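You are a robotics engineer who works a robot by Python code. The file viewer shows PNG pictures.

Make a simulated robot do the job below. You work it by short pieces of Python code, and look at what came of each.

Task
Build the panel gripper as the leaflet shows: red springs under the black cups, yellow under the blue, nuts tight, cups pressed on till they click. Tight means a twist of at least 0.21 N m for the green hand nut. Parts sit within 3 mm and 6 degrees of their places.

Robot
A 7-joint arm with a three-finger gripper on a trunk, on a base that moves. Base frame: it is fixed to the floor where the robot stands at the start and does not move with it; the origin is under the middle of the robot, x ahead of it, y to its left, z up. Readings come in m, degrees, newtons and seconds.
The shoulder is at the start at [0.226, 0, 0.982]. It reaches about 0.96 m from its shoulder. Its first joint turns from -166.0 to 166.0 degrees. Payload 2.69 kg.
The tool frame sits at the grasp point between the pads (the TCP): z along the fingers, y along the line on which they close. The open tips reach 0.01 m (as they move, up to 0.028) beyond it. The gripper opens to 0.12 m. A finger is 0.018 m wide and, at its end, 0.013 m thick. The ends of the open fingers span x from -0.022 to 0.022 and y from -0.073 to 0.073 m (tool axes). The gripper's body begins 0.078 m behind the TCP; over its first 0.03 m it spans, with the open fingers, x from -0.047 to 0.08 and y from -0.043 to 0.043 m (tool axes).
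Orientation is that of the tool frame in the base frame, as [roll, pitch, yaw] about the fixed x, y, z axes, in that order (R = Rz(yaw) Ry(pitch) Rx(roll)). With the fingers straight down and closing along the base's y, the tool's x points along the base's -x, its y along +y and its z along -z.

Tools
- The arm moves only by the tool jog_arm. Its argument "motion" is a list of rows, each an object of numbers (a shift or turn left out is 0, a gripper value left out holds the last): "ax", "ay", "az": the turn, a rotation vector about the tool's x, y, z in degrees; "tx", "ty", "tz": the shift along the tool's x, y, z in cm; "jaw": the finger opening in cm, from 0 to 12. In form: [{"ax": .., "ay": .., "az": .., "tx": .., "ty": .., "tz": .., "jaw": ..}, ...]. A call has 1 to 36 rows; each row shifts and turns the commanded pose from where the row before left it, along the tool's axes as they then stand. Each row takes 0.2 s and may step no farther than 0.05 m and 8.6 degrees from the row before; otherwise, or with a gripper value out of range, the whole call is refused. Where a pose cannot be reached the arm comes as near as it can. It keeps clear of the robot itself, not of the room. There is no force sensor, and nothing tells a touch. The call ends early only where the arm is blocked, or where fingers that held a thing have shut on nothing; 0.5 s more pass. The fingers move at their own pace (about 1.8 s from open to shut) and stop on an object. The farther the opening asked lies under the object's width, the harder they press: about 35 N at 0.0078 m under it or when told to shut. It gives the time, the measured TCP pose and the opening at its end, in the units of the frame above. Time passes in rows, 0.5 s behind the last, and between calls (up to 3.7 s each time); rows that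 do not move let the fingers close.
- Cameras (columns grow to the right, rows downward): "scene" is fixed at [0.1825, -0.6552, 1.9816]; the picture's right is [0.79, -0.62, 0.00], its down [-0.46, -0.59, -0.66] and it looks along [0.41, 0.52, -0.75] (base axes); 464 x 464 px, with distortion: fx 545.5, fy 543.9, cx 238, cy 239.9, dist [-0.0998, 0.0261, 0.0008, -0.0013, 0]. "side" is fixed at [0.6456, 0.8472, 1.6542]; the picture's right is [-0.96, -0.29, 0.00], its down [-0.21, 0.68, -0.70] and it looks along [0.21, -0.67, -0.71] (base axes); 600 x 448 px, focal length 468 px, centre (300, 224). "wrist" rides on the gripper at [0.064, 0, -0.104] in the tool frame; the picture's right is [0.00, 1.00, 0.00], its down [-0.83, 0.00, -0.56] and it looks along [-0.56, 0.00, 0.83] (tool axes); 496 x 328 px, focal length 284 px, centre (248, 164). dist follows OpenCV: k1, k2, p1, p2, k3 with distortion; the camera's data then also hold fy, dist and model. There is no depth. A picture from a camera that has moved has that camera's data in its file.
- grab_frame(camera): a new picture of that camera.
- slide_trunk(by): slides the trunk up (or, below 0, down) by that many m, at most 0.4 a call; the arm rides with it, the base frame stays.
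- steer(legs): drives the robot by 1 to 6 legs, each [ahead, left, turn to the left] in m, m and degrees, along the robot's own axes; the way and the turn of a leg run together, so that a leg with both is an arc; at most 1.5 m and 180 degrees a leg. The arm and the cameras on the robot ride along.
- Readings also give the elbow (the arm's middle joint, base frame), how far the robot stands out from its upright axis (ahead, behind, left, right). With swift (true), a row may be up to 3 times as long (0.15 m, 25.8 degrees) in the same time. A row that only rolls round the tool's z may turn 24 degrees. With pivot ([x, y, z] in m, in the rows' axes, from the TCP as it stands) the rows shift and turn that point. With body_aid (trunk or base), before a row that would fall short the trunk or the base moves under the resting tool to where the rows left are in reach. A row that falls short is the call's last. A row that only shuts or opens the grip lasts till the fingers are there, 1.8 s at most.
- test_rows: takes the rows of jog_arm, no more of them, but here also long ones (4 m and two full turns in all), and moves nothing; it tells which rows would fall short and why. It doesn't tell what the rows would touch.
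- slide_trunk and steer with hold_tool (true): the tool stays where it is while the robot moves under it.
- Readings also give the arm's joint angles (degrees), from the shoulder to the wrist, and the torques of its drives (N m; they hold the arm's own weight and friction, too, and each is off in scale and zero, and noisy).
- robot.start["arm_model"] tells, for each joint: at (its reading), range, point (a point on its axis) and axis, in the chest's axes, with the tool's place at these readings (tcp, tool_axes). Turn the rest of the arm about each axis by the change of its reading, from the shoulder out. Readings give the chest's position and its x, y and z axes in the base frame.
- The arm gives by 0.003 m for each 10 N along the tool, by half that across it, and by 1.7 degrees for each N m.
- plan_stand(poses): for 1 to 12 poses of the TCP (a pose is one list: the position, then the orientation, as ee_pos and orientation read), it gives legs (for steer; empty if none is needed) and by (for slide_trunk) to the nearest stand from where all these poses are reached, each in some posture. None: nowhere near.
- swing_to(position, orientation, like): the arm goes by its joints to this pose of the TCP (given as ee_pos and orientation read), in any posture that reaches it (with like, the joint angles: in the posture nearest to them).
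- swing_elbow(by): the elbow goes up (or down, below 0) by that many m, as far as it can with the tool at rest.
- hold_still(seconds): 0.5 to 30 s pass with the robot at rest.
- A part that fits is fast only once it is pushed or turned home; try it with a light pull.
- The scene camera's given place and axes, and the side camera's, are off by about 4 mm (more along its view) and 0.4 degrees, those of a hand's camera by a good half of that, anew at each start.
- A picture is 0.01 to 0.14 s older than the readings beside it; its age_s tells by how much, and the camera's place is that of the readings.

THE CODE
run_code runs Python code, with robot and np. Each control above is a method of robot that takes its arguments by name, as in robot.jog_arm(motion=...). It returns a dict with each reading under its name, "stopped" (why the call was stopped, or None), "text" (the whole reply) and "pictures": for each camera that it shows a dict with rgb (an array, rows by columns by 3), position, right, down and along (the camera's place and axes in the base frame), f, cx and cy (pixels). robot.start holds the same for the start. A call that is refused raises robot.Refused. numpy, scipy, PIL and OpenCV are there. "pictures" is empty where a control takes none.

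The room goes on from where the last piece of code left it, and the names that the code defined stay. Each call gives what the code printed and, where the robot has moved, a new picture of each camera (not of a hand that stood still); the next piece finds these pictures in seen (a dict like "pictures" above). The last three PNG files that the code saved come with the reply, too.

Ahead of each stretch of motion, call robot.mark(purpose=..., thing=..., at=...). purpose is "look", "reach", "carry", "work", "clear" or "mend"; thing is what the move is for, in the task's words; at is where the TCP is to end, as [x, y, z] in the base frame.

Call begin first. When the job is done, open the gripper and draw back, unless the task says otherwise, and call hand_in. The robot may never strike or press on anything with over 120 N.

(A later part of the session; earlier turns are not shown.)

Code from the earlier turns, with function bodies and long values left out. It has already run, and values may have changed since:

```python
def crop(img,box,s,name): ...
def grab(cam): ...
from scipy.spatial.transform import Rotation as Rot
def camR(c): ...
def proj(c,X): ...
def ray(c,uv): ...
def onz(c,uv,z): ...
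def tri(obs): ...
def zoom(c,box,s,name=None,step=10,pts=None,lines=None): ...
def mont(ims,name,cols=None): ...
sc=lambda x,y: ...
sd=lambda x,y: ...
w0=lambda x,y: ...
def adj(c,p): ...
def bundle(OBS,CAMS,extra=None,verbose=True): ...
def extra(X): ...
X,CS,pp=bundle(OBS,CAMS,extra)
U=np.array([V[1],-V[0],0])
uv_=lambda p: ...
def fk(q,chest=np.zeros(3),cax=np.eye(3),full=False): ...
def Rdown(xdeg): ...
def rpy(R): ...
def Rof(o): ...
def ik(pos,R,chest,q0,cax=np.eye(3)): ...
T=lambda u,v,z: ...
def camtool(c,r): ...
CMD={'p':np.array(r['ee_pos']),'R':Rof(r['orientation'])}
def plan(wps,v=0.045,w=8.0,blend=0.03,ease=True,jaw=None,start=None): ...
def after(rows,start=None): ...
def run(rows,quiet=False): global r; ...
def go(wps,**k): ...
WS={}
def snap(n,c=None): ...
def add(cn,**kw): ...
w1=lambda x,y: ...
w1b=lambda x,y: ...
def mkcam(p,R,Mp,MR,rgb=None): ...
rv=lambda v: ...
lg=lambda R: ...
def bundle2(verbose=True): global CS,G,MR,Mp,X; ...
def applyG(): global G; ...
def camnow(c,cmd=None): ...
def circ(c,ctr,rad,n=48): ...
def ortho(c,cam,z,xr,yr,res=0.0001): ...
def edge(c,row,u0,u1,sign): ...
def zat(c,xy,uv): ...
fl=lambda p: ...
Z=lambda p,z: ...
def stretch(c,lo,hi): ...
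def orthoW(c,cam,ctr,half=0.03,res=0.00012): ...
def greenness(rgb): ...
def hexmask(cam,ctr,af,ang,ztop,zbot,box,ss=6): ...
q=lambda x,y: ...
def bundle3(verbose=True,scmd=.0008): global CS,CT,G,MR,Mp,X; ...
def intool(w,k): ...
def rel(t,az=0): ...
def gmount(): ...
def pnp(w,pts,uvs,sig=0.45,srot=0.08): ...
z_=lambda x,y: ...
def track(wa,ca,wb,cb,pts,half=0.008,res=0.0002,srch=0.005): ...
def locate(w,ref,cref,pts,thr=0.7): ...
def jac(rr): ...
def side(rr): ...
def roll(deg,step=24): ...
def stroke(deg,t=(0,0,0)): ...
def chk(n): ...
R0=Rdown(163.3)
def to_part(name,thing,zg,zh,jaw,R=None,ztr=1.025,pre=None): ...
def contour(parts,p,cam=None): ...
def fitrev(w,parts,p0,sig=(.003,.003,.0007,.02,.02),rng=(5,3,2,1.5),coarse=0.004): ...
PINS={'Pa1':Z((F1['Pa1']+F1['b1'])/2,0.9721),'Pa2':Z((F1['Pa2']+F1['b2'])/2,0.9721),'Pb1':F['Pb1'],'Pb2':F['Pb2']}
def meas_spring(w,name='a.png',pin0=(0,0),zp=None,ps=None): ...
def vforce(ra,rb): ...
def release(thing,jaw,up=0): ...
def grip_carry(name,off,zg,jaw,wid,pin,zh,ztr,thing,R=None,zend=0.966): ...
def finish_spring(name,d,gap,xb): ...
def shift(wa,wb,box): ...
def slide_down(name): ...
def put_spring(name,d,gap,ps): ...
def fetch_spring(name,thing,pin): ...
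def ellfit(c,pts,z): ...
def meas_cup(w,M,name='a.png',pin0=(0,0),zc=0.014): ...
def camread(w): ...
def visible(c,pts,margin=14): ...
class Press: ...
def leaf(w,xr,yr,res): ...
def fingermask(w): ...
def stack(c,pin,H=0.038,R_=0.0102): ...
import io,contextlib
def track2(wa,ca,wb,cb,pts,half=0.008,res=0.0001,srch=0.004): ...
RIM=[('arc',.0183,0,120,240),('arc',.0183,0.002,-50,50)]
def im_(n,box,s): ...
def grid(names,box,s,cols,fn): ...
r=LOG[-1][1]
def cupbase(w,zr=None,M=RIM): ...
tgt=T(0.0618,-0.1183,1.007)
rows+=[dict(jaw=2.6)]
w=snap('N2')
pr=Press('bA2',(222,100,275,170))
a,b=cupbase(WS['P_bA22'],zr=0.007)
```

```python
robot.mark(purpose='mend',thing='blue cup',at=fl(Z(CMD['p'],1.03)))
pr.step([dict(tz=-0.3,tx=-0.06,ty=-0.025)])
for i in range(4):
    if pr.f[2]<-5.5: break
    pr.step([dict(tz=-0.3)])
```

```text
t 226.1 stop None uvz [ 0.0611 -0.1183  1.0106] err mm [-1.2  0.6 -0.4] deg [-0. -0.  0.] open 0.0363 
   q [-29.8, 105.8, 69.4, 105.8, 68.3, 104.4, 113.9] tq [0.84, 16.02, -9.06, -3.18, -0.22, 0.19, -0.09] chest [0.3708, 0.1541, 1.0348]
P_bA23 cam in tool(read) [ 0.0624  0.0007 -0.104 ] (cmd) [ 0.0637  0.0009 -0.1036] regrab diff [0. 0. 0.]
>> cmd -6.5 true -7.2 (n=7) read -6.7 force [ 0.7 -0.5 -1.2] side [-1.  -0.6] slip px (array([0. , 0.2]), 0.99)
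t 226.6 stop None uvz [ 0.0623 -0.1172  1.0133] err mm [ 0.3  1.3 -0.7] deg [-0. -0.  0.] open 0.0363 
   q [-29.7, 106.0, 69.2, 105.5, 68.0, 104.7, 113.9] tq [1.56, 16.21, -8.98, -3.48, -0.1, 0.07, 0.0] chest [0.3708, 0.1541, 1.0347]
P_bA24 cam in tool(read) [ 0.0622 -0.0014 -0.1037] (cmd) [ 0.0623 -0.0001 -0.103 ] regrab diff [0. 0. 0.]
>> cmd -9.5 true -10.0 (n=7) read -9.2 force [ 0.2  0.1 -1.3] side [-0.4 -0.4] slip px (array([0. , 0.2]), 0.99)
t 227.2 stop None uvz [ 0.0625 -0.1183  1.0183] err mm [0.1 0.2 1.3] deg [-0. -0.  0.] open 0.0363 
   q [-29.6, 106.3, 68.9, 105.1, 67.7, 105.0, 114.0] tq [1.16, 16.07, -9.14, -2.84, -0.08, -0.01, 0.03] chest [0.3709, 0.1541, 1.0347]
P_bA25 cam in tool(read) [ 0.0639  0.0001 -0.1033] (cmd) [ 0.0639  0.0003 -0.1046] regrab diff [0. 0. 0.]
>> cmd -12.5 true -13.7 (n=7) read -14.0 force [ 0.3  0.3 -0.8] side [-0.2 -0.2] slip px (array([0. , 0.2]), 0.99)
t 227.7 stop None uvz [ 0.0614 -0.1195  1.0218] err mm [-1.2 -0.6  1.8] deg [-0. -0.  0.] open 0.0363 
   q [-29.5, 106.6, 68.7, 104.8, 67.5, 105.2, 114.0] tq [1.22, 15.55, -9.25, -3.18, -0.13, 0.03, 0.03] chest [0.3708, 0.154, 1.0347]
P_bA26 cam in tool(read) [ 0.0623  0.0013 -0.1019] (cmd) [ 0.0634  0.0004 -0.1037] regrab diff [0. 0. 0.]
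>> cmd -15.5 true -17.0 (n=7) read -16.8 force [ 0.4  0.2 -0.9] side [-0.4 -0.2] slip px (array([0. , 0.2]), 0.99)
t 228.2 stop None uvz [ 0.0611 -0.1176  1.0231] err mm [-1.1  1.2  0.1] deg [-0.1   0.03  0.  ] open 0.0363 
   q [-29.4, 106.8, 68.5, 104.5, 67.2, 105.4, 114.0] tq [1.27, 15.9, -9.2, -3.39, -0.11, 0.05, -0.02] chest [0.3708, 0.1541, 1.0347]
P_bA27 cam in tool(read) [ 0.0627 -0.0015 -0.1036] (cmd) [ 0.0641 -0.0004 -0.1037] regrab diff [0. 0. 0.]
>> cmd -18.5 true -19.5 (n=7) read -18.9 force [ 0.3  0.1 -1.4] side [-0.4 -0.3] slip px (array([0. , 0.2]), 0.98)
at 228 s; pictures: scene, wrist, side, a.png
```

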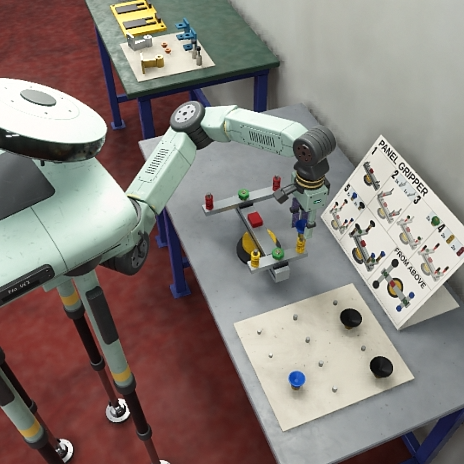

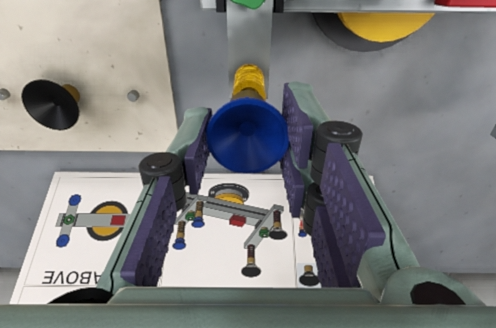

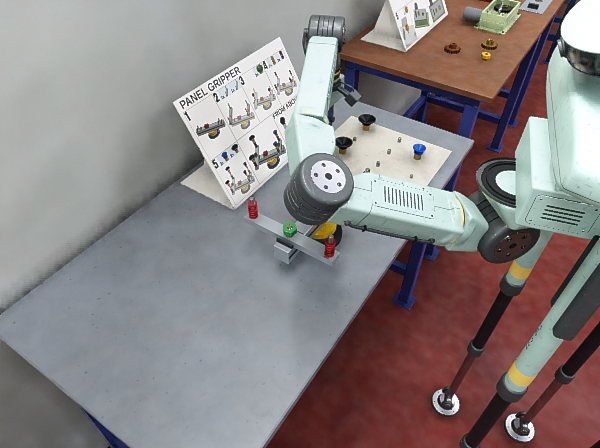

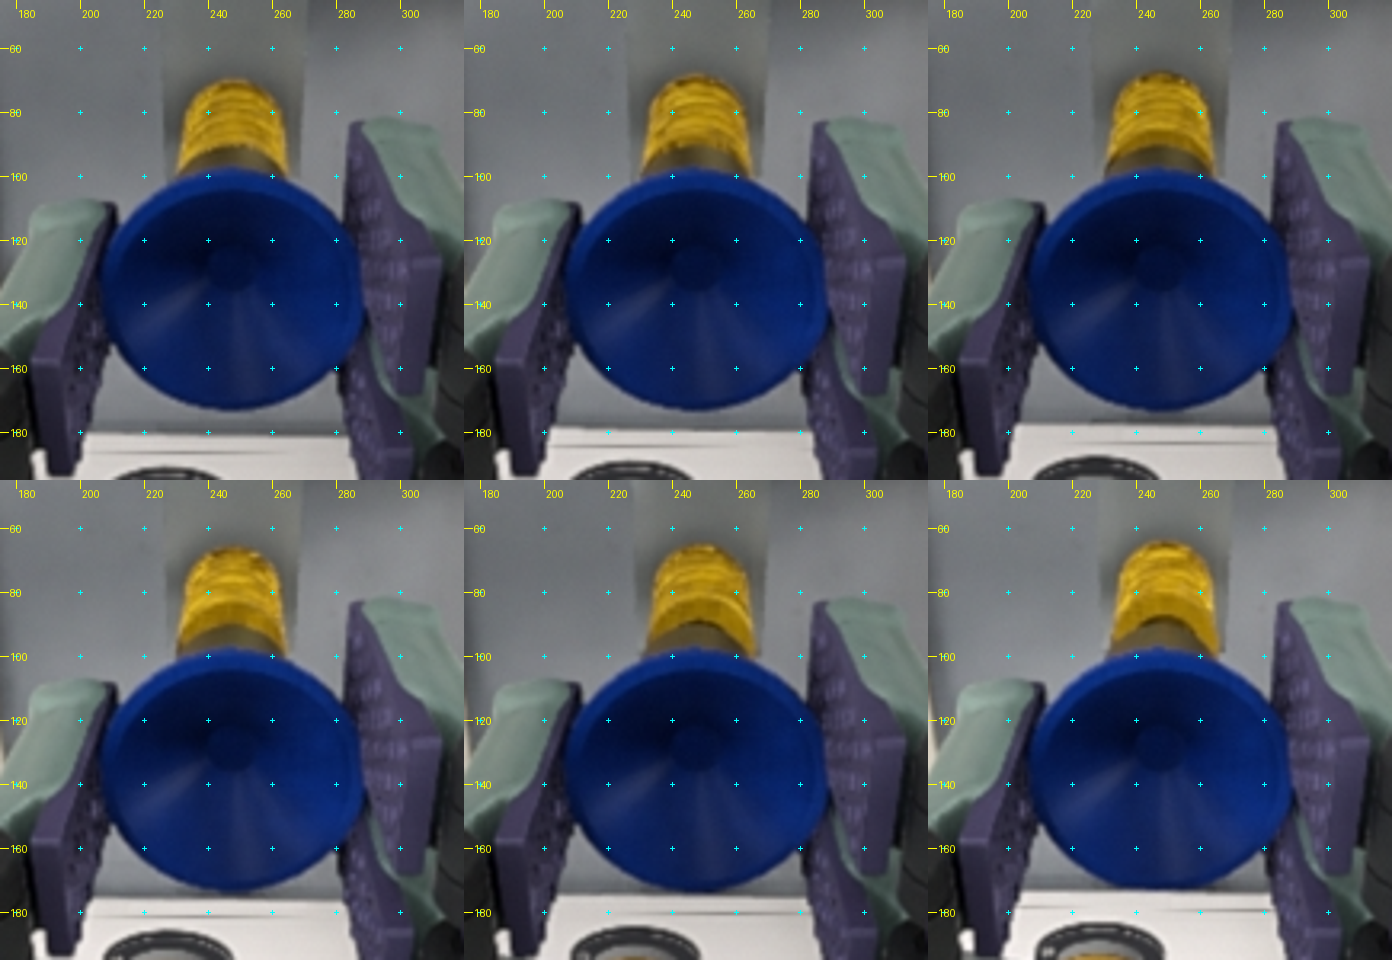

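```python
print(uv_(CMD['p']), {k:np.round(uv_(Z(np.array(v),0.97)) if len(v)==3 else v,4) for k,v in PINS.items()})
h=T(-0.0606,-0.1175,1.027)
robot.mark(purpose='mend',thing='blue cup',at=fl(Z(h,1.004)))
rows=plan([(Z(CMD['p'],1.045),CMD['R']),(Z(h,1.045),R0),(h,R0)],v=0.03,blend=0.012)
print(len(rows))
run(rows)
w=snap('C_bA3')
def pinpos(w,show=None):
    e=np.array(w['r']['ee_pos'])
    b=fitrev(w,[('arc',0.0105,0.0,-80,80)],[0.001,0,e[2]-0.918,0,0],sig=(0.01,0.01,0.0003,0.001,0.001),coarse=0.005)
    print('spring base',np.round(b[0][:3]*1000,1))
    return b
ims=[]
for n in ['P_bA25','P_bA27','C_bA3']:
    b=pinpos(WS[n]); ims.append(zoom(WS[n],(205,40,290,130),5.2,lines=list(b[1])))
mont(ims,'a.png',3)
```

```text
[ 0.0625 -0.1185  1.023 ] {'Pa1': array([0.0993, 0.1128, 0.97  ]), 'Pa2': array([-0.1   ,  0.1142,  0.97  ]), 'Pb1': array([ 0.0611, -0.1173,  0.97  ]), 'Pb2': array([-0.0618, -0.1169,  0.97  ])}
7
t 230.2 stop None uvz [-0.0588 -0.1171  1.0263] err mm [ 1.9 -0.1 -0.7] deg [ 0.28  0.23 -0.1 ] open 0.0363 
   q [-37.6, 107.1, 58.8, 124.7, 57.0, 104.1, 99.9] tq [0.53, 12.55, -8.02, -4.53, 0.06, -0.01, 0.02] chest [0.3708, 0.1541, 1.0347]
C_bA3 cam in tool(read) [ 0.0634  0.0007 -0.1037] (cmd) [ 0.0611  0.0008 -0.1033] regrab diff [0. 0. 0.]
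spring base [ -0.4  -0.  100.3]
spring base [ -0.2   1.  105.1]
spring base [  3.1  -0.5 108.3]
at 230 s; pictures: scene, wrist, side, a.png
```

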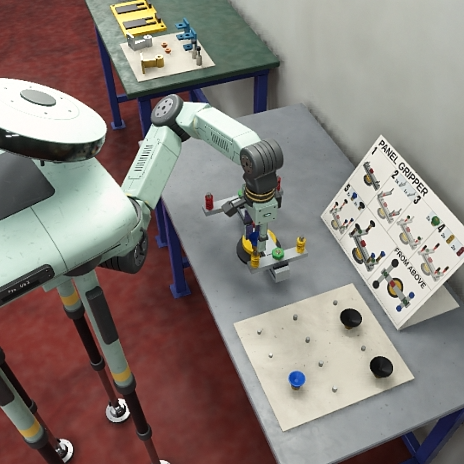

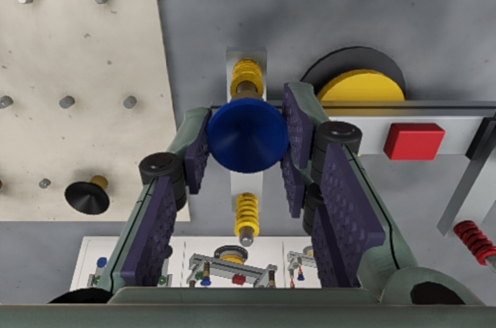

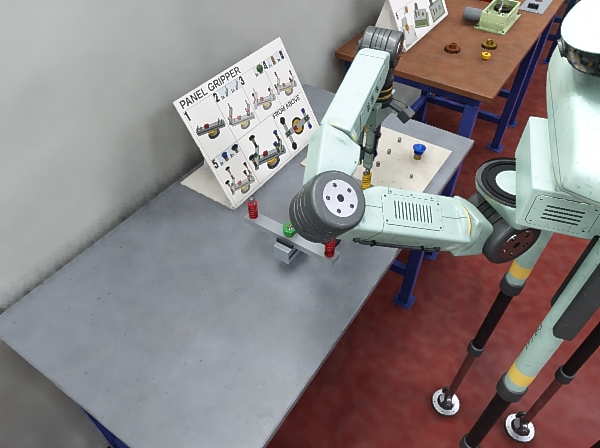

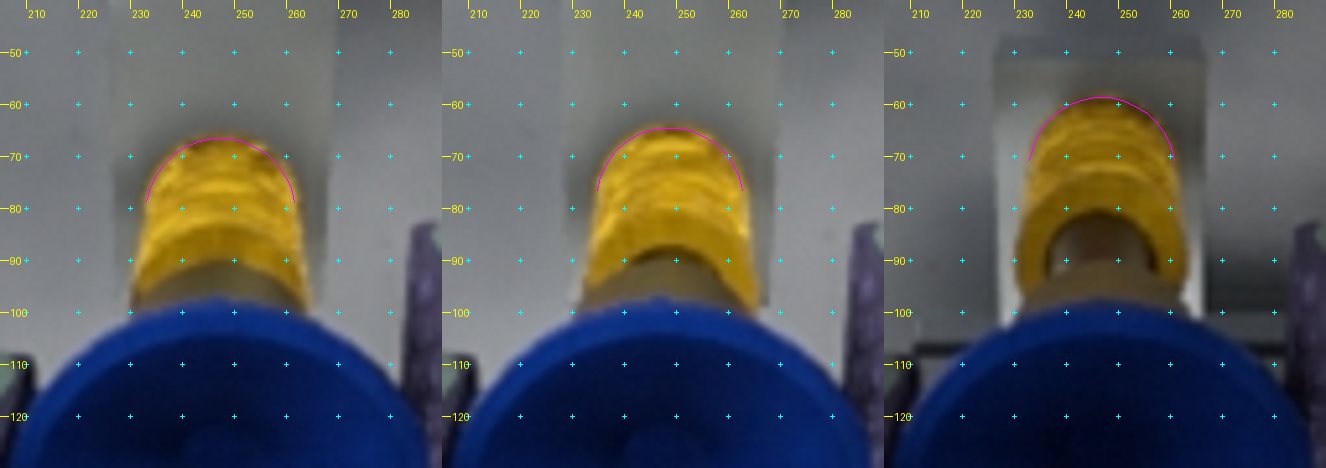

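```python
run([dict(tz=0.45,tx=0.09,ty=-0.02)])
w=snap('L_bA3')
ims=[]
for n in ['P_bA27','C_bA3','L_bA3']:
    b=pinpos(WS[n]); ims.append(zoom(WS[n],(205,40,290,130),5.2,lines=list(b[1])))
ims.append(zoom(w,(205,170,290,260),5.2))
mont(ims,'a.png',2)
print(side(r))
```

```text
t 230.7 stop None uvz [-0.0599 -0.1157  1.023 ] err mm [2.1 1.5 0.5] deg [ 0.28  0.23 -0.1 ] open 0.0363 
   q [-37.8, 106.9, 59.0, 125.2, 57.3, 103.9, 99.8] tq [0.3, 12.19, -7.38, -4.55, 0.06, -0.09, -0.02] chest [0.3709, 0.1541, 1.0347]
L_bA3 cam in tool(read) [ 0.063  -0.0015 -0.1032] (cmd) [ 0.0609  0.0003 -0.104 ] regrab diff [0. 0. 0.]
spring base [ -0.2   1.  105.1]
spring base [  3.1  -0.5 108.3]
spring base [  1.7  -1.  105. ]
[0.4337 0.0016]
at 231 s; pictures: scene, wrist, side, a.png
```

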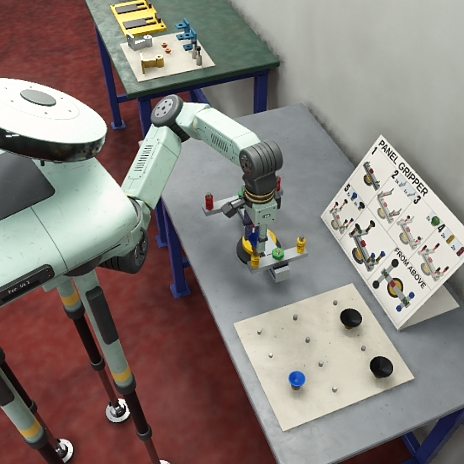

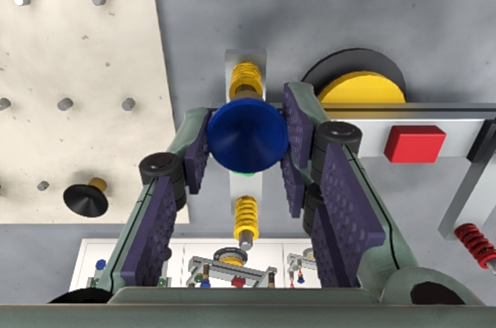

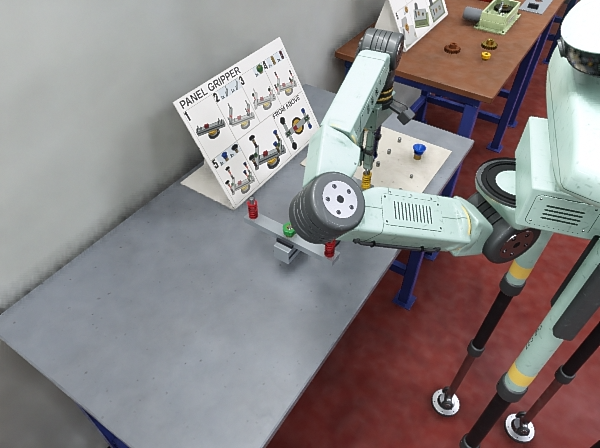

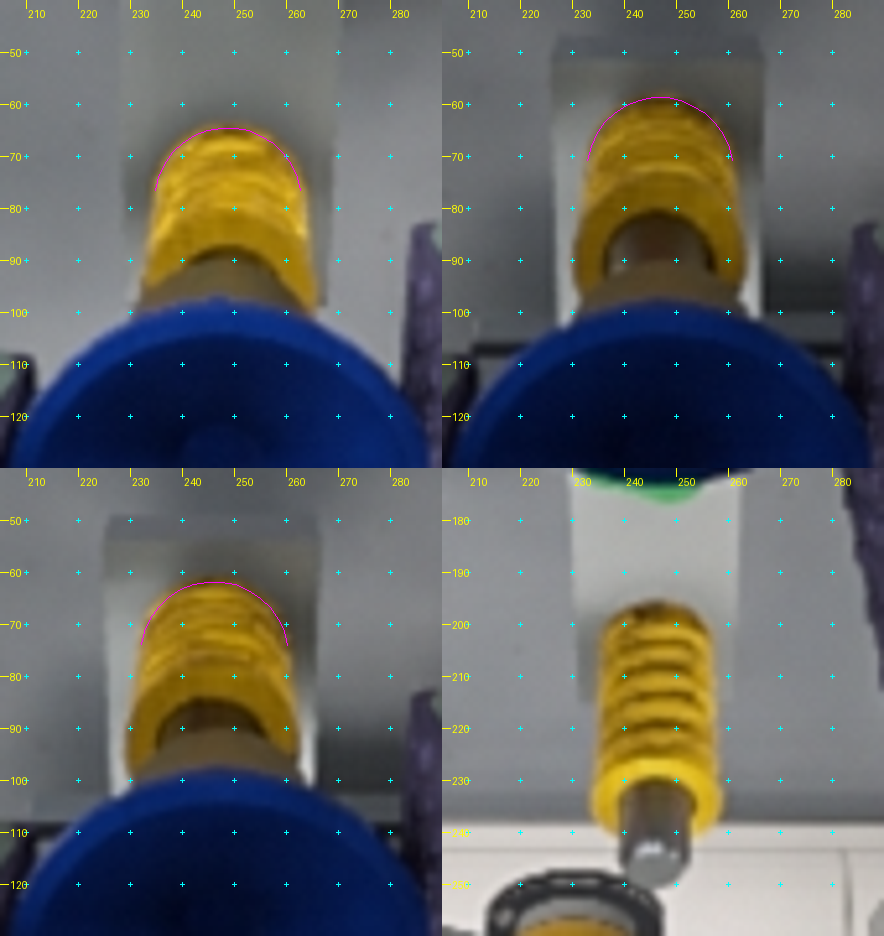

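```python
pr=Press('bA3',(222,100,275,170))
robot.mark(purpose='work',thing='blue cup',at=fl(Z(CMD['p'],1.004)))
def st(rows):
    pr.step(rows)
    w=WS['P_%s%d'%(pr.n,pr.k)]
    print('    cmd z %.4f'%CMD['p'][2])
st([dict(tz=0.25,tx=0.04,ty=-0.08),dict(tz=0.35),dict(tz=0.3)])
if pr.f[2]<2.5:
    st([dict(tz=0.45)])
```

```text
11 marks
t 231.7 stop None uvz [-0.0615 -0.1176  1.0131] err mm [ 0.6  0.7 -0.4] deg [ 0.28  0.23 -0.1 ] open 0.0363 
   q [-38.2, 106.8, 60.1, 126.4, 57.9, 102.4, 99.8] tq [0.21, 11.6, -7.8, -4.17, -0.02, -0.01, -0.05] chest [0.3709, 0.154, 1.0346]
P_bA31 cam in tool(read) [ 0.0629  0.0008 -0.1039] (cmd) [ 0.062   0.0014 -0.1038] regrab diff [0. 0. 0.]
>> cmd 9.0 true 9.6 (n=11) read 9.5 force [ 0.4 -0.3 -0.1] side [ 0.1 -0.2] slip px (array([0. , 0.6]), 0.93)
    cmd z 1.0135
t 232.2 stop None uvz [-0.0601 -0.1174  1.0097] err mm [2.1 0.5 0.7] deg [ 0.28  0.23 -0.1 ] open 0.0363 
   q [-38.3, 106.5, 60.6, 126.8, 58.3, 102.1, 99.7] tq [0.4, 12.07, -7.54, -4.16, 0.09, -0.02, -0.11] chest [0.3709, 0.1541, 1.0346]
P_bA32 cam in tool(read) [ 0.0645  0.0006 -0.1021] (cmd) [ 0.0621  0.0014 -0.1031] regrab diff [0. 0. 0.]
>> cmd 13.5 true 13.9 (n=11) read 13.8 force [-0.  -0.2  0.4] side [ 0.5 -0.3] slip px (array([0.2, 0.2]), 0.89)
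    cmd z 1.0090
at 232 s; pictures: scene, wrist, side, a.png
```

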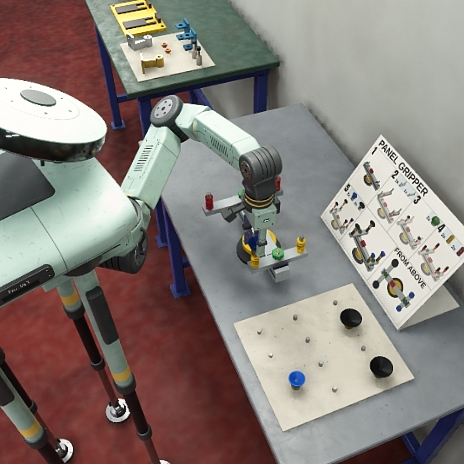

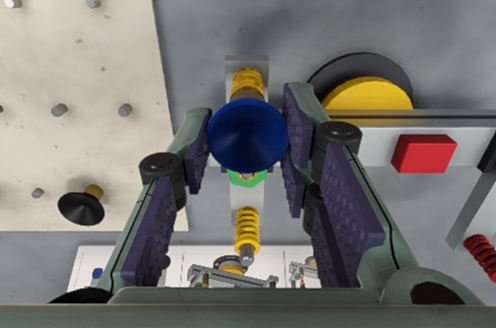

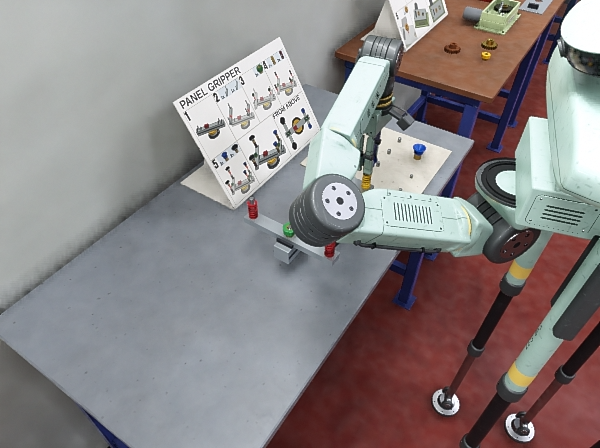

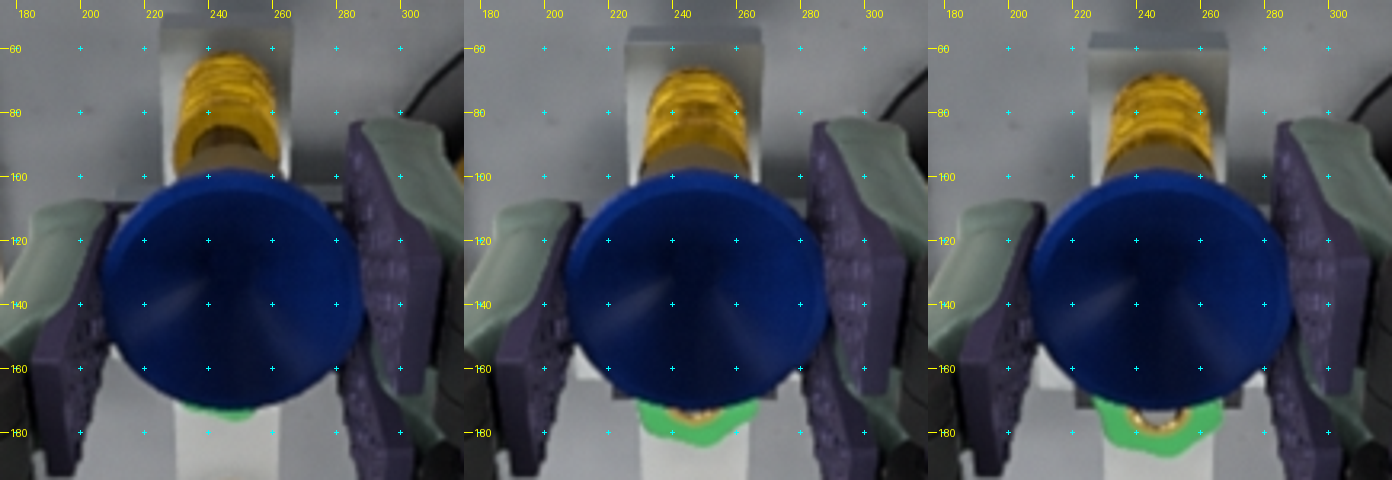

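```python
wref=WS['P_bA32']
def st(rows):
    with contextlib.redirect_stdout(io.StringIO()) as o_:
        pr.step(rows)
    w=WS['P_%s%d'%(pr.n,pr.k)]
    print([l for l in o_.getvalue().splitlines() if l.startswith('>>')][0])
    print('      cmd z %.4f'%CMD['p'][2],'read %.4f'%r['ee_pos'][2],'tq',r['joint torques'],'far pin',shift(wref,w,(228,204,266,262)),'bar end',shift(wref,w,(220,50,274,80)),'cup',shift(wref,w,(222,96,275,166)),r['stopped'])
for i in range(9):
    st([dict(tz=0.13)])
    if pr.f[2]>8.5: break
```

```text
>> cmd 14.8 true 14.8 (n=11) read 16.1 force [ 0.1 -0.3 -0.1] side [ 0.3 -0.4] slip px (array([0. , 0.4]), 0.88)
      cmd z 1.0077 read 1.0072 tq [1.0, 11.96, -7.54, -4.43, 0.05, 0.03, -0.06] far pin (array([0. , 0.8]), 0.97) bar end (array([-0.2,  0.4]), 0.95) cup (array([0., 0.]), 1.0) None
>> cmd 16.1 true 16.1 (n=11) read 16.5 force [ 0.3  0.1 -0.5] side [0.4 0. ] slip px (array([0.2, 0.2]), 0.88)
      cmd z 1.0064 read 1.0070 tq [0.72, 12.3, -8.02, -4.06, 0.04, -0.09, -0.05] far pin (array([0., 2.]), 0.96) bar end (array([0. , 0.6]), 0.94) cup (array([0., 0.]), 0.99) None
>> cmd 17.4 true 17.3 (n=11) read 17.6 force [ 0.3 -0.1 -0.1] side [ 0.2 -0. ] slip px (array([0.2, 0.4]), 0.88)
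      cmd z 1.0051 read 1.0054 tq [0.32, 11.97, -7.72, -4.23, 0.01, -0.07, -0.04] far pin (array([0. , 2.8]), 0.95) bar end (array([-0.2,  1.4]), 0.93) cup (array([0. , 0.2]), 0.99) None
>> cmd 18.7 true 17.9 (n=11) read 17.8 force [ 1.  -0.   0.6] side [-0.4  0.1] slip px (array([0.4, 0.2]), 0.85)
      cmd z 1.0038 read 1.0044 tq [1.22, 12.51, -7.19, -4.09, -0.17, -0.08, -0.08] far pin (array([0.8, 3.4]), 0.94) bar end (array([0.8, 2.2]), 0.94) cup (array([0.6, 0. ]), 0.98) None
>> cmd 20.0 true 19.0 (n=11) read 19.5 force [2.1 0.9 3.1] side [-1.1  1.4] slip px (array([0.2, 0.2]), 0.86)
      cmd z 1.0025 read 1.0024 tq [1.2, 12.02, -7.12, -2.97, -0.39, -0.39, -0.02] far pin (array([0.4, 4. ]), 0.93) bar end (array([0.4, 1.4]), 0.93) cup (array([0.2, 0.2]), 0.99) None
>> cmd 21.3 true 19.1 (n=11) read 19.5 force [ 3.3 -1.3  6.9] side [-2.8 -0.4] slip px (array([0.4, 0.2]), 0.86)
      cmd z 1.0012 read 1.0024 tq [0.5, 10.74, -6.21, -1.58, -0.74, 0.15, -0.02] far pin (array([0.4, 3.8]), 0.93) bar end (array([0.6, 1.2]), 0.93) cup (array([0.4, 0.2]), 0.98) None
>> cmd 22.6 true 19.2 (n=11) read 19.5 force [ 3.2 -1.   9.2] side [-2.6 -0.1] slip px (array([0.4, 0.2]), 0.86)
      cmd z 0.9999 read 1.0024 tq [0.98, 10.88, -5.38, -1.34, -0.71, 0.07, 0.02] far pin (array([0.4, 3.6]), 0.93) bar end (array([0.4, 1. ]), 0.93) cup (array([0.4, 0.2]), 0.98) None
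at 235 s; pictures: scene, wrist, side, a.png
```

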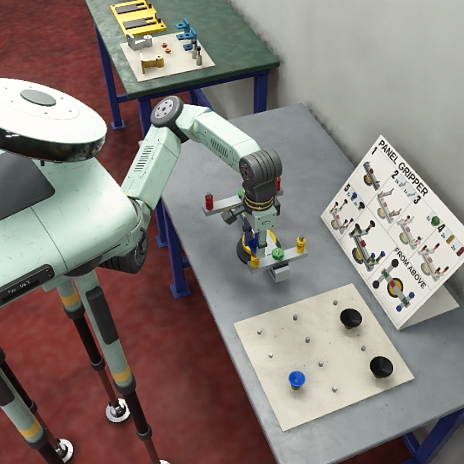

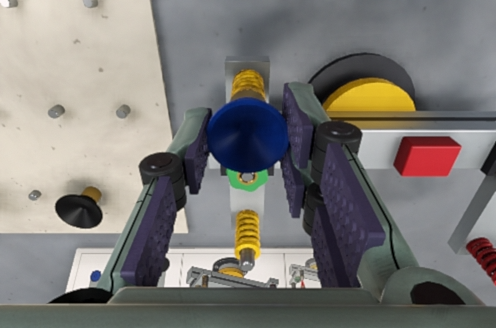

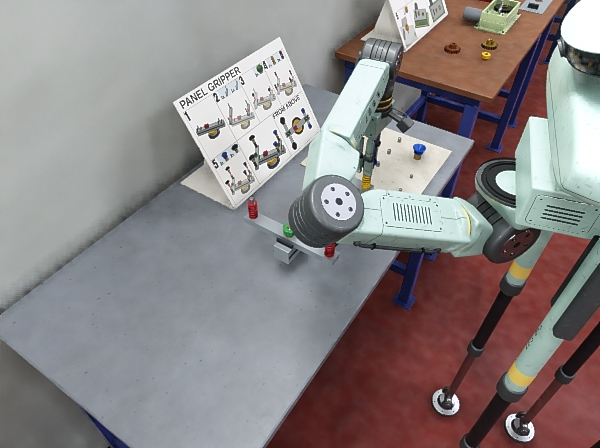

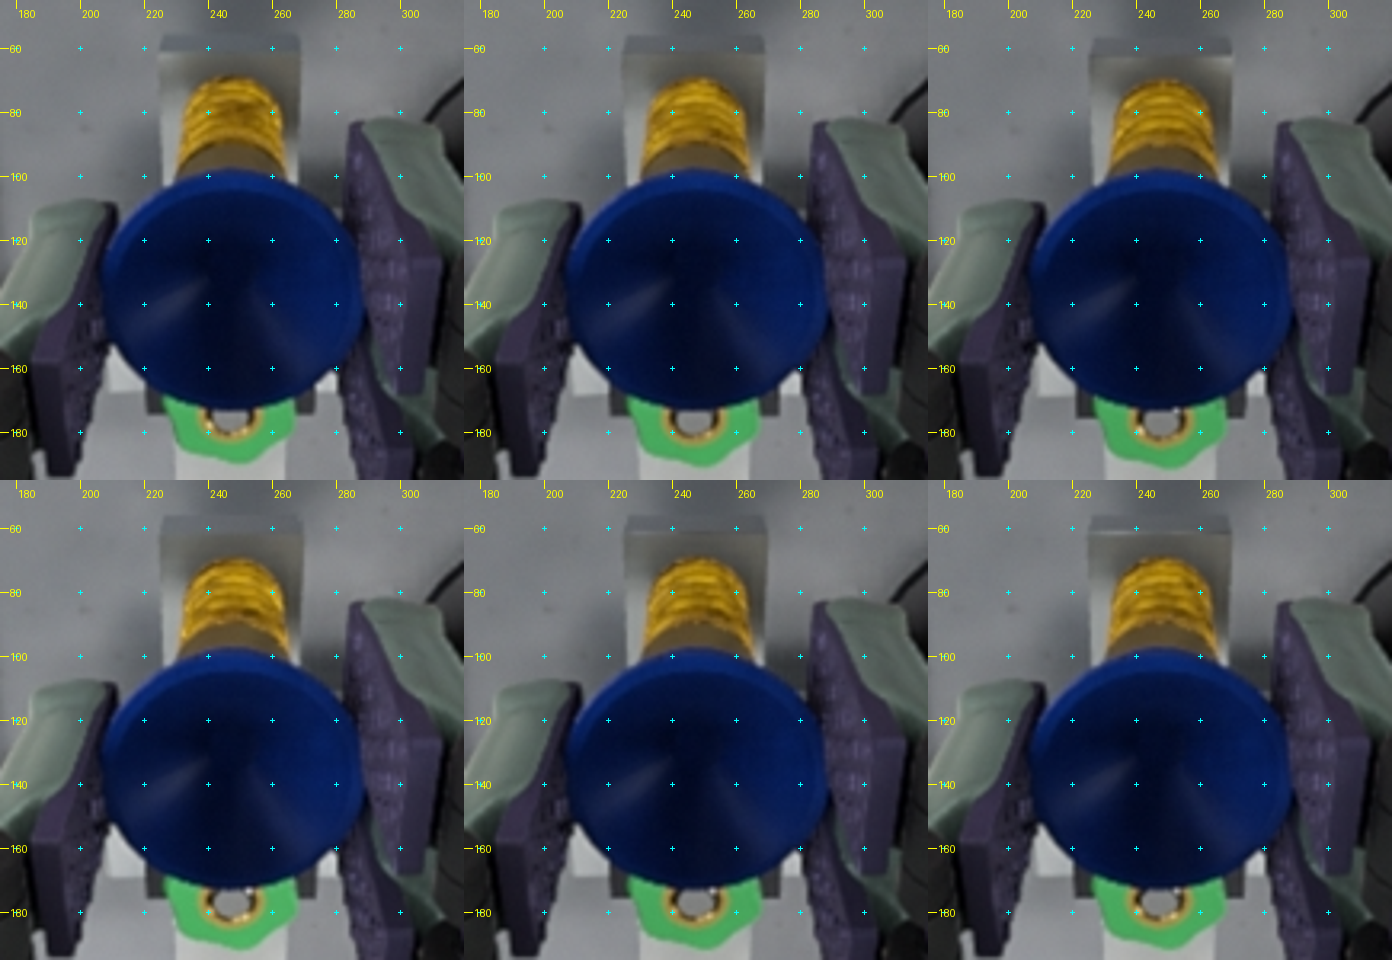

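```python
st([dict(tz=-0.15),dict(tz=-0.12),dict(tz=-0.08)])
for i in range(3):
    st([dict(tz=-0.08)])
    if pr.f[2]<-4 or pr.dz<17.6: break
print(pr.dz)
```

```text
>> cmd 19.1 true 19.2 (n=11) read 19.6 force [0.9 0.8 3.5] side [-0.  1.] slip px (array([0.4, 0.2]), 0.86)
      cmd z 1.0034 read 1.0024 tq [0.93, 11.98, -6.87, -3.33, -0.1, -0.33, -0.07] far pin (array([0.4, 3.8]), 0.93) bar end (array([0.4, 1.4]), 0.93) cup (array([0.4, 0.2]), 0.98) None
>> cmd 18.3 true 19.1 (n=11) read 19.6 force [ 2.8  1.6 -1.2] side [-1.8  2.1] slip px (array([0.4, 0.2]), 0.86)
      cmd z 1.0042 read 1.0024 tq [2.22, 12.29, -7.85, -4.27, -0.59, -0.55, -0.08] far pin (array([0.4, 3.8]), 0.93) bar end (array([0.6, 1.2]), 0.94) cup (array([0.4, 0.2]), 0.99) None
>> cmd 17.5 true 19.0 (n=11) read 19.7 force [ 4.9  0.6 -3. ] side [-3.9  1.9] slip px (array([0.4, 0.2]), 0.87)
      cmd z 1.0050 read 1.0024 tq [1.31, 12.29, -8.82, -3.45, -1.13, -0.41, -0.05] far pin (array([0.4, 3.6]), 0.93) bar end (array([0.6, 1.2]), 0.93) cup (array([0.4, 0.2]), 0.99) None
>> cmd 16.7 true 18.9 (n=11) read 19.7 force [ 2.7  1.7 -6.8] side [-1.6  2.1] slip px (array([0.2, 0.2]), 0.87)
      cmd z 1.0058 read 1.0024 tq [2.3, 13.1, -9.49, -5.22, -0.56, -0.56, -0.01] far pin (array([0.4, 3.8]), 0.93) bar end (array([0.6, 1.2]), 0.94) cup (array([0.4, 0.2]), 0.99) None
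18.87076032775181
at 237 s; pictures: scene, wrist, side, a.png
```

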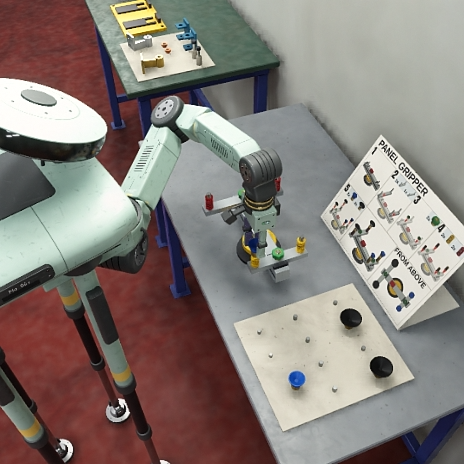

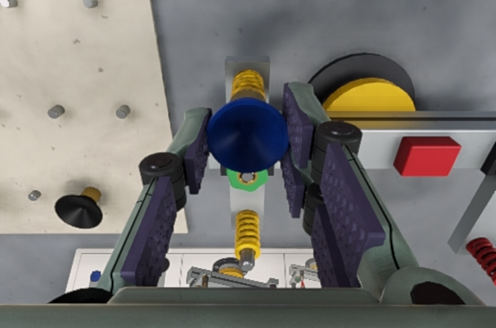

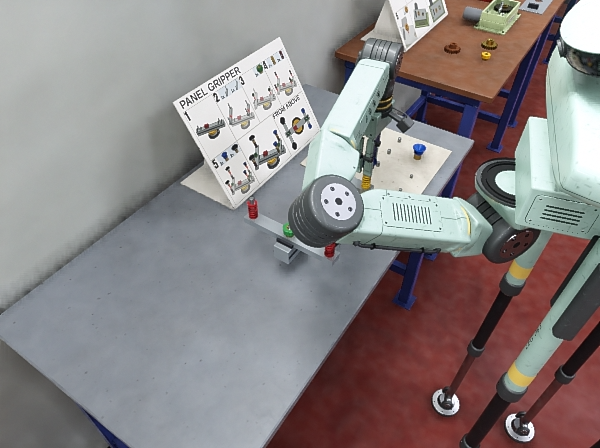

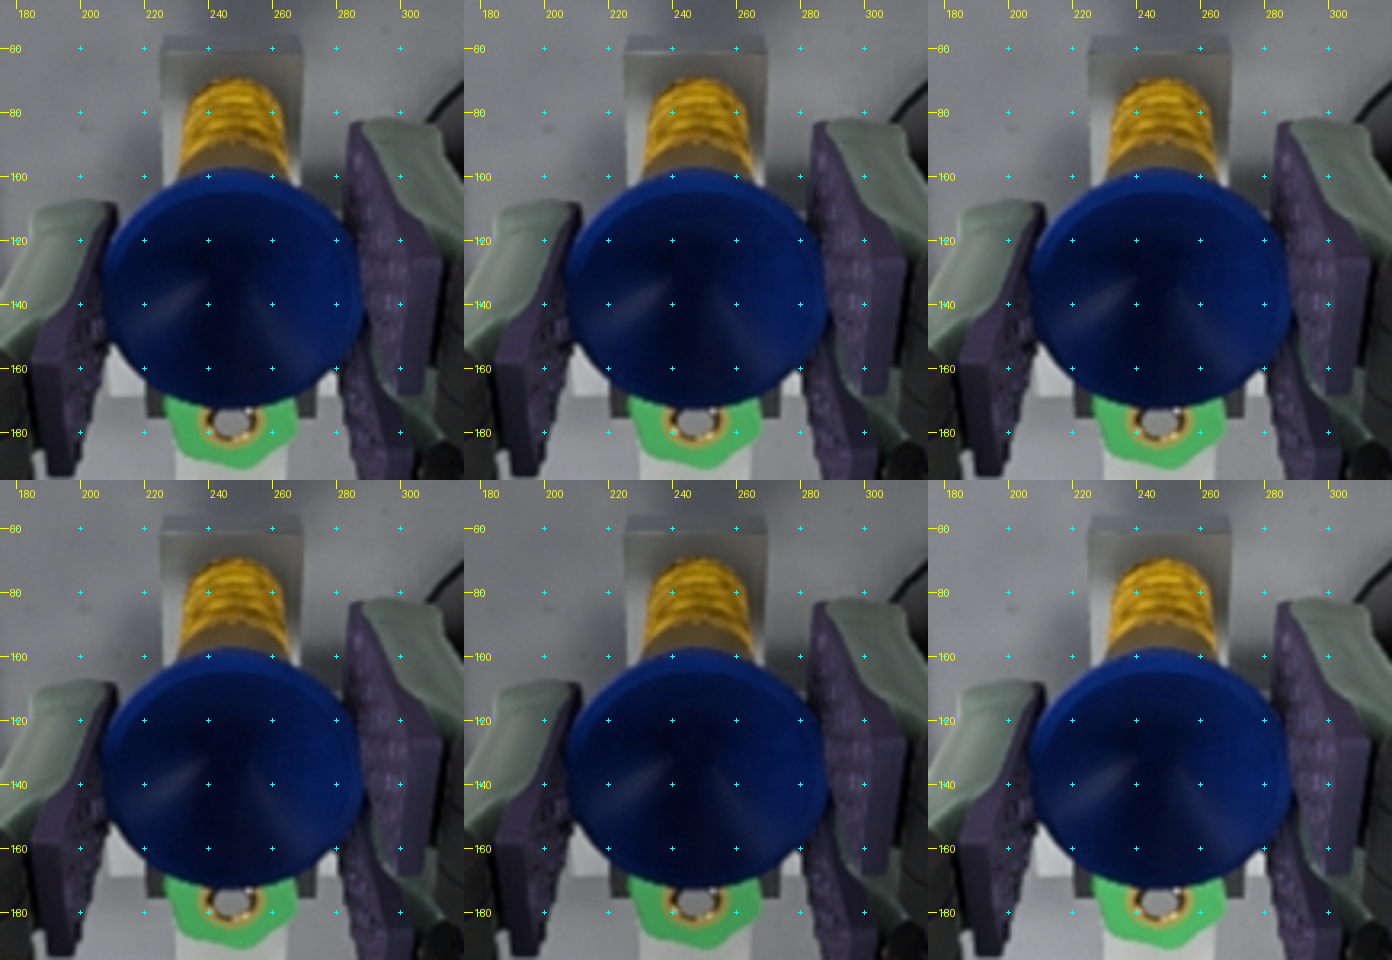

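```python
def let_go(thing,jaw,back):
    robot.mark(purpose='clear',thing=thing,at=fl(Z(CMD['p'],1.04)))
    run([dict(tz=back),dict(jaw=jaw)],quiet=True)
def fetch(name,thing,zg,zh,jaw,via,dry=False):
    g=Z(X[name],zg)+U*0.0008
    p0=CMD['p']
    wps=[(Z(p0,1.052),R0,0.03)]+[(v_,R0) for v_ in via]+[(Z(g,zh+0.035),R0),(Z(g,zh),R0,0.025)]
    rows=plan(wps,blend=0.02)
    rows[3]['jaw']=jaw
    pts=np.array([uv_(after(rows[:i+1])['p']) for i in range(len(rows))])
    print(np.round(pts,3))
    tt=robot.test_rows(motion=rows+[dict(tz=(zh-zg)*100)]); print(len(rows),tt['text'])
    if dry or 'every row' not in tt['text']: return
    robot.mark(purpose='reach',thing=thing,at=fl(g))
    run(rows)
    return snap('H_'+name)
let_go('blue cup',4.8,0.18)
print(r['opening'])
fetch('blueB','blue cup',0.872,0.902,4.8,[T(-0.067,-0.19,1.05)],dry=True)
```

```text
0.0481
[[-0.062 -0.118  1.019]
 [-0.062 -0.124  1.047]
 [-0.065 -0.167  1.051]
 [-0.068 -0.209  1.04 ]
 [-0.072 -0.248  1.02 ]
 [-0.075 -0.288  1.   ]
 [-0.078 -0.327  0.98 ]
 [-0.081 -0.366  0.961]
 [-0.084 -0.405  0.939]
 [-0.085 -0.413  0.914]
 [-0.085 -0.413  0.902]]
11 every row is in reach
at 238 s; pictures: scene, wrist, side
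```

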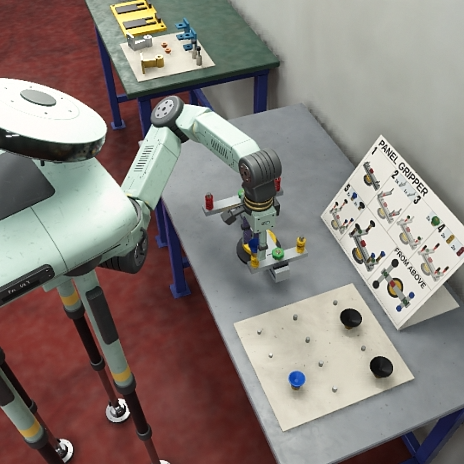

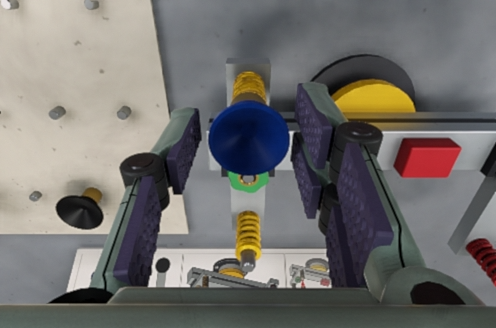

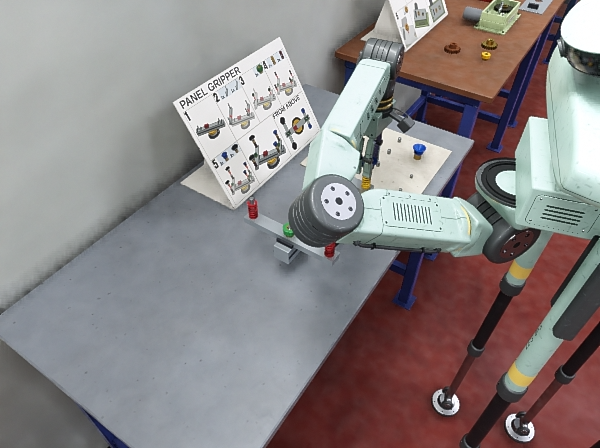

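```python
def fetch(name,thing,zg,zh,jaw,via,dry=False,ztop=1.056):
    g=Z(X[name],zg)+U*0.0008
    p0=CMD['p']
    wps=[(Z(p0,ztop),R0,0.025)]+[(v_,R0) for v_ in via]+[(Z(g,zh+0.035),R0),(Z(g,zh),R0,0.025)]
    rows=plan(wps,blend=0.016)
    rows[3]['jaw']=jaw
    pts=np.array([uv_(after(rows[:i+1])['p']) for i in range(len(rows))])
    print(np.round(pts,3))
    tt=robot.test_rows(motion=rows+[dict(tz=(zh-zg)*100)]); print(len(rows),tt['text'])
    if dry or 'every row' not in tt['text']: return
    robot.mark(purpose='reach',thing=thing,at=fl(g))
    run(rows)
    return snap('H_'+name)
w=fetch('blueB','blue cup',0.872,0.902,4.8,[T(-0.067,-0.19,1.052)])
p,Ls=fitrev(w,RIM,[0,0,0.040,0,0],sig=(0.01,0.01,0.001,0.01,0.01),coarse=.005)
p2,L2=fitrev(WS['H_blueA'],RIM,[0,0,0.040,0,0],sig=(0.01,0.01,0.001,0.01,0.01),coarse=.005)
print(p,p2)
mont([zoom(w,(180,30,315,175),5,lines=list(Ls)),zoom(WS['H_blueA'],(180,30,315,175),5,lines=list(L2))],'a.png',2)
```

```text
[[-0.062 -0.118  1.016]
 [-0.062 -0.118  1.039]
 [-0.063 -0.14   1.055]
 [-0.066 -0.182  1.052]
 [-0.069 -0.221  1.036]
 [-0.072 -0.258  1.017]
 [-0.075 -0.296  0.997]
 [-0.078 -0.333  0.978]
 [-0.081 -0.371  0.959]
 [-0.084 -0.407  0.938]
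 [-0.085 -0.413  0.914]
 [-0.085 -0.413  0.902]]
12 every row is in reach
t 240.7 stop None uvz [-0.0838 -0.4117  0.9013] err mm [ 1.   0.9 -0.7] deg [ 0.44  0.08 -0.1 ] open 0.0481 
   q [13.2, 106.2, 86.8, 106.7, 73.3, 88.7, 75.8] tq [0.75, 16.02, -9.7, -2.5, 0.01, -0.19, -0.05] chest [0.3701, 0.1529, 1.0343]
H_blueB cam in tool(read) [ 0.0631  0.     -0.1019] (cmd) [ 0.0621  0.0006 -0.1014] regrab diff [0. 0. 0.]
[ 0.0023 -0.002   0.0381  0.0004 -0.0022] [ 0.0011  0.0015  0.0401 -0.0004  0.0002]
at 241 s; pictures: scene, wrist, side, a.png
```

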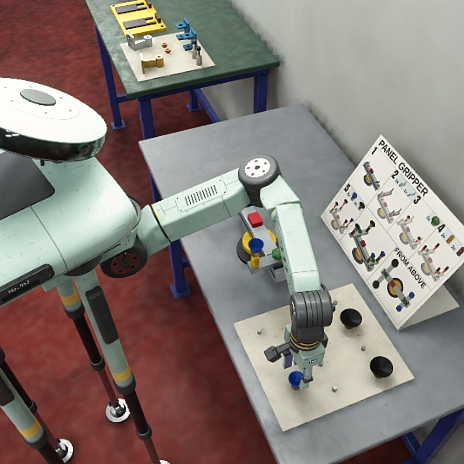

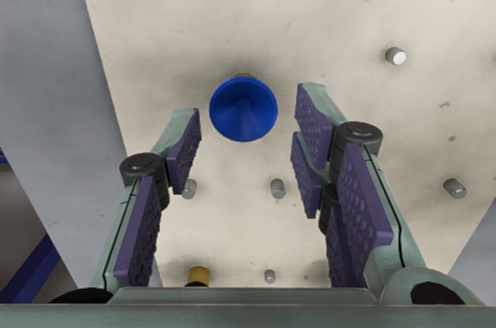

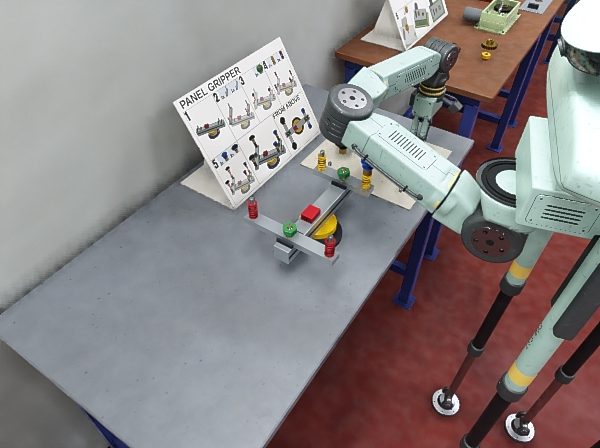

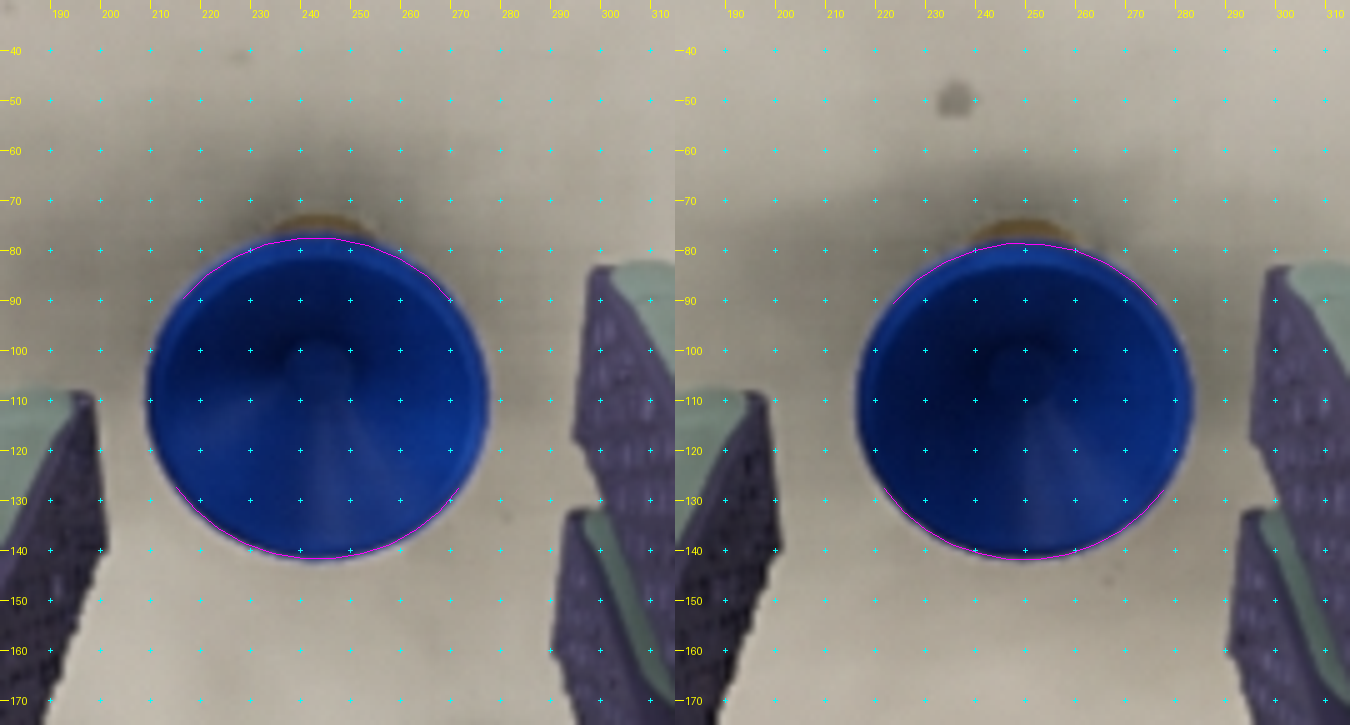

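```python
def take_cup(name,off,zg,jaw,wid,huv,zh,thing,via,zend):
    g=Z(CMD['p']+CMD['R']@np.array([off[0],off[1],0])/1000,zg)
    run(plan([(g,CMD['R'])],v=0.017)+[dict(jaw=jaw)])
    snap('G_'+name)
    h=T(huv[0],huv[1],zh)
    rows=plan([(Z(g,zg+0.045),R0,0.025)]+[(v_,R0) for v_ in via]+[(Z(h,zh+0.02),R0),(h,R0,0.014)],blend=0.016)
    print(np.round(np.array([uv_(after(rows[:i+1])['p']) for i in range(len(rows))]),3))
    tt=robot.test_rows(motion=rows+[dict(tz=3.0)]); print(len(rows),tt['text'])
    if 'every row' not in tt['text'] or abs(r['opening']-wid)>0.0035: 
        print('NOT carried'); return
    robot.mark(purpose='carry',thing=thing,at=fl(Z(h,zend)))
    run(rows)
    return snap('C_'+name)
print(r['orientation'])
w=take_cup('blueB',(0.7,-1.9),0.872,2.6,0.0365,(0.0618,-0.1185),1.029,'blue cup',[T(0.025,-0.195,1.045)],1.006)
ims=[]
for n in ['P_bA27','G_blueB','C_blueB']:
    ww=WS[n]
    a=fitrev(ww,RIM,[0.002,0,0.008,0,0],sig=(0.01,0.01,0.005,0.01,0.01),coarse=0.004); print(n,'rim',np.round(a[0][:3]*1000,1))
    ls=list(a[1])
    if n[0]!='G': ls+=list(pinpos(ww)[1])
    ims.append(zoom(ww,(203,40,293,180),5,lines=ls))
mont(ims,'a.png',3)
```

```text
[179.6, -0.2, 163.2]
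t 242.6 stop None uvz [-0.0865 -0.415   0.8694] err mm [-1.3  0.2 -2.6] deg [ 0.44  0.08 -0.1 ] open 0.036 
   q [13.9, 104.1, 89.7, 107.7, 76.1, 86.3, 74.8] tq [1.0, 16.49, -10.0, -2.25, -0.01, 0.03, -0.05] chest [0.3702, 0.1529, 1.0343]
G_blueB cam in tool(read) [ 0.0621  0.0006 -0.1043] (cmd) [ 0.063  -0.0002 -0.1019] regrab diff [0. 0. 0.]
[[-0.085 -0.415  0.883]
 [-0.085 -0.414  0.906]
 [-0.075 -0.394  0.929]
 [-0.058 -0.361  0.948]
 [-0.042 -0.328  0.967]
 [-0.026 -0.296  0.986]
 [-0.009 -0.263  1.005]
 [ 0.007 -0.23   1.024]
 [ 0.024 -0.197  1.042]
 [ 0.042 -0.16   1.047]
 [ 0.059 -0.123  1.047]
 [ 0.062 -0.119  1.035]
 [ 0.062 -0.119  1.029]]
13 every row is in reach
t 245.7 stop None uvz [ 0.0612 -0.1184  1.0282] err mm [-0.5  0.3 -0.8] deg [ 0.44  0.08 -0.1 ] open 0.036 
   q [-29.7, 108.8, 69.2, 104.0, 66.0, 104.8, 114.9] tq [1.0, 14.99, -9.42, -3.41, -0.14, 0.06, 0.03] chest [0.3699, 0.1526, 1.0336]
C_blueB cam in tool(read) [ 0.0619  0.0004 -0.1035] (cmd) [ 0.0621 -0.0001 -0.1029] regrab diff [0. 0. 0.]
P_bA27 rim [3.1 0.5 5.8]
spring base [ -0.2   1.  105.1]
G_blueB rim [0.5 0.7 6.8]
C_blueB rim [0.7 0.6 6.4]
spring base [ -1.3  -0.7 110.2]
at 246 s; pictures: scene, wrist, side, a.png
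```

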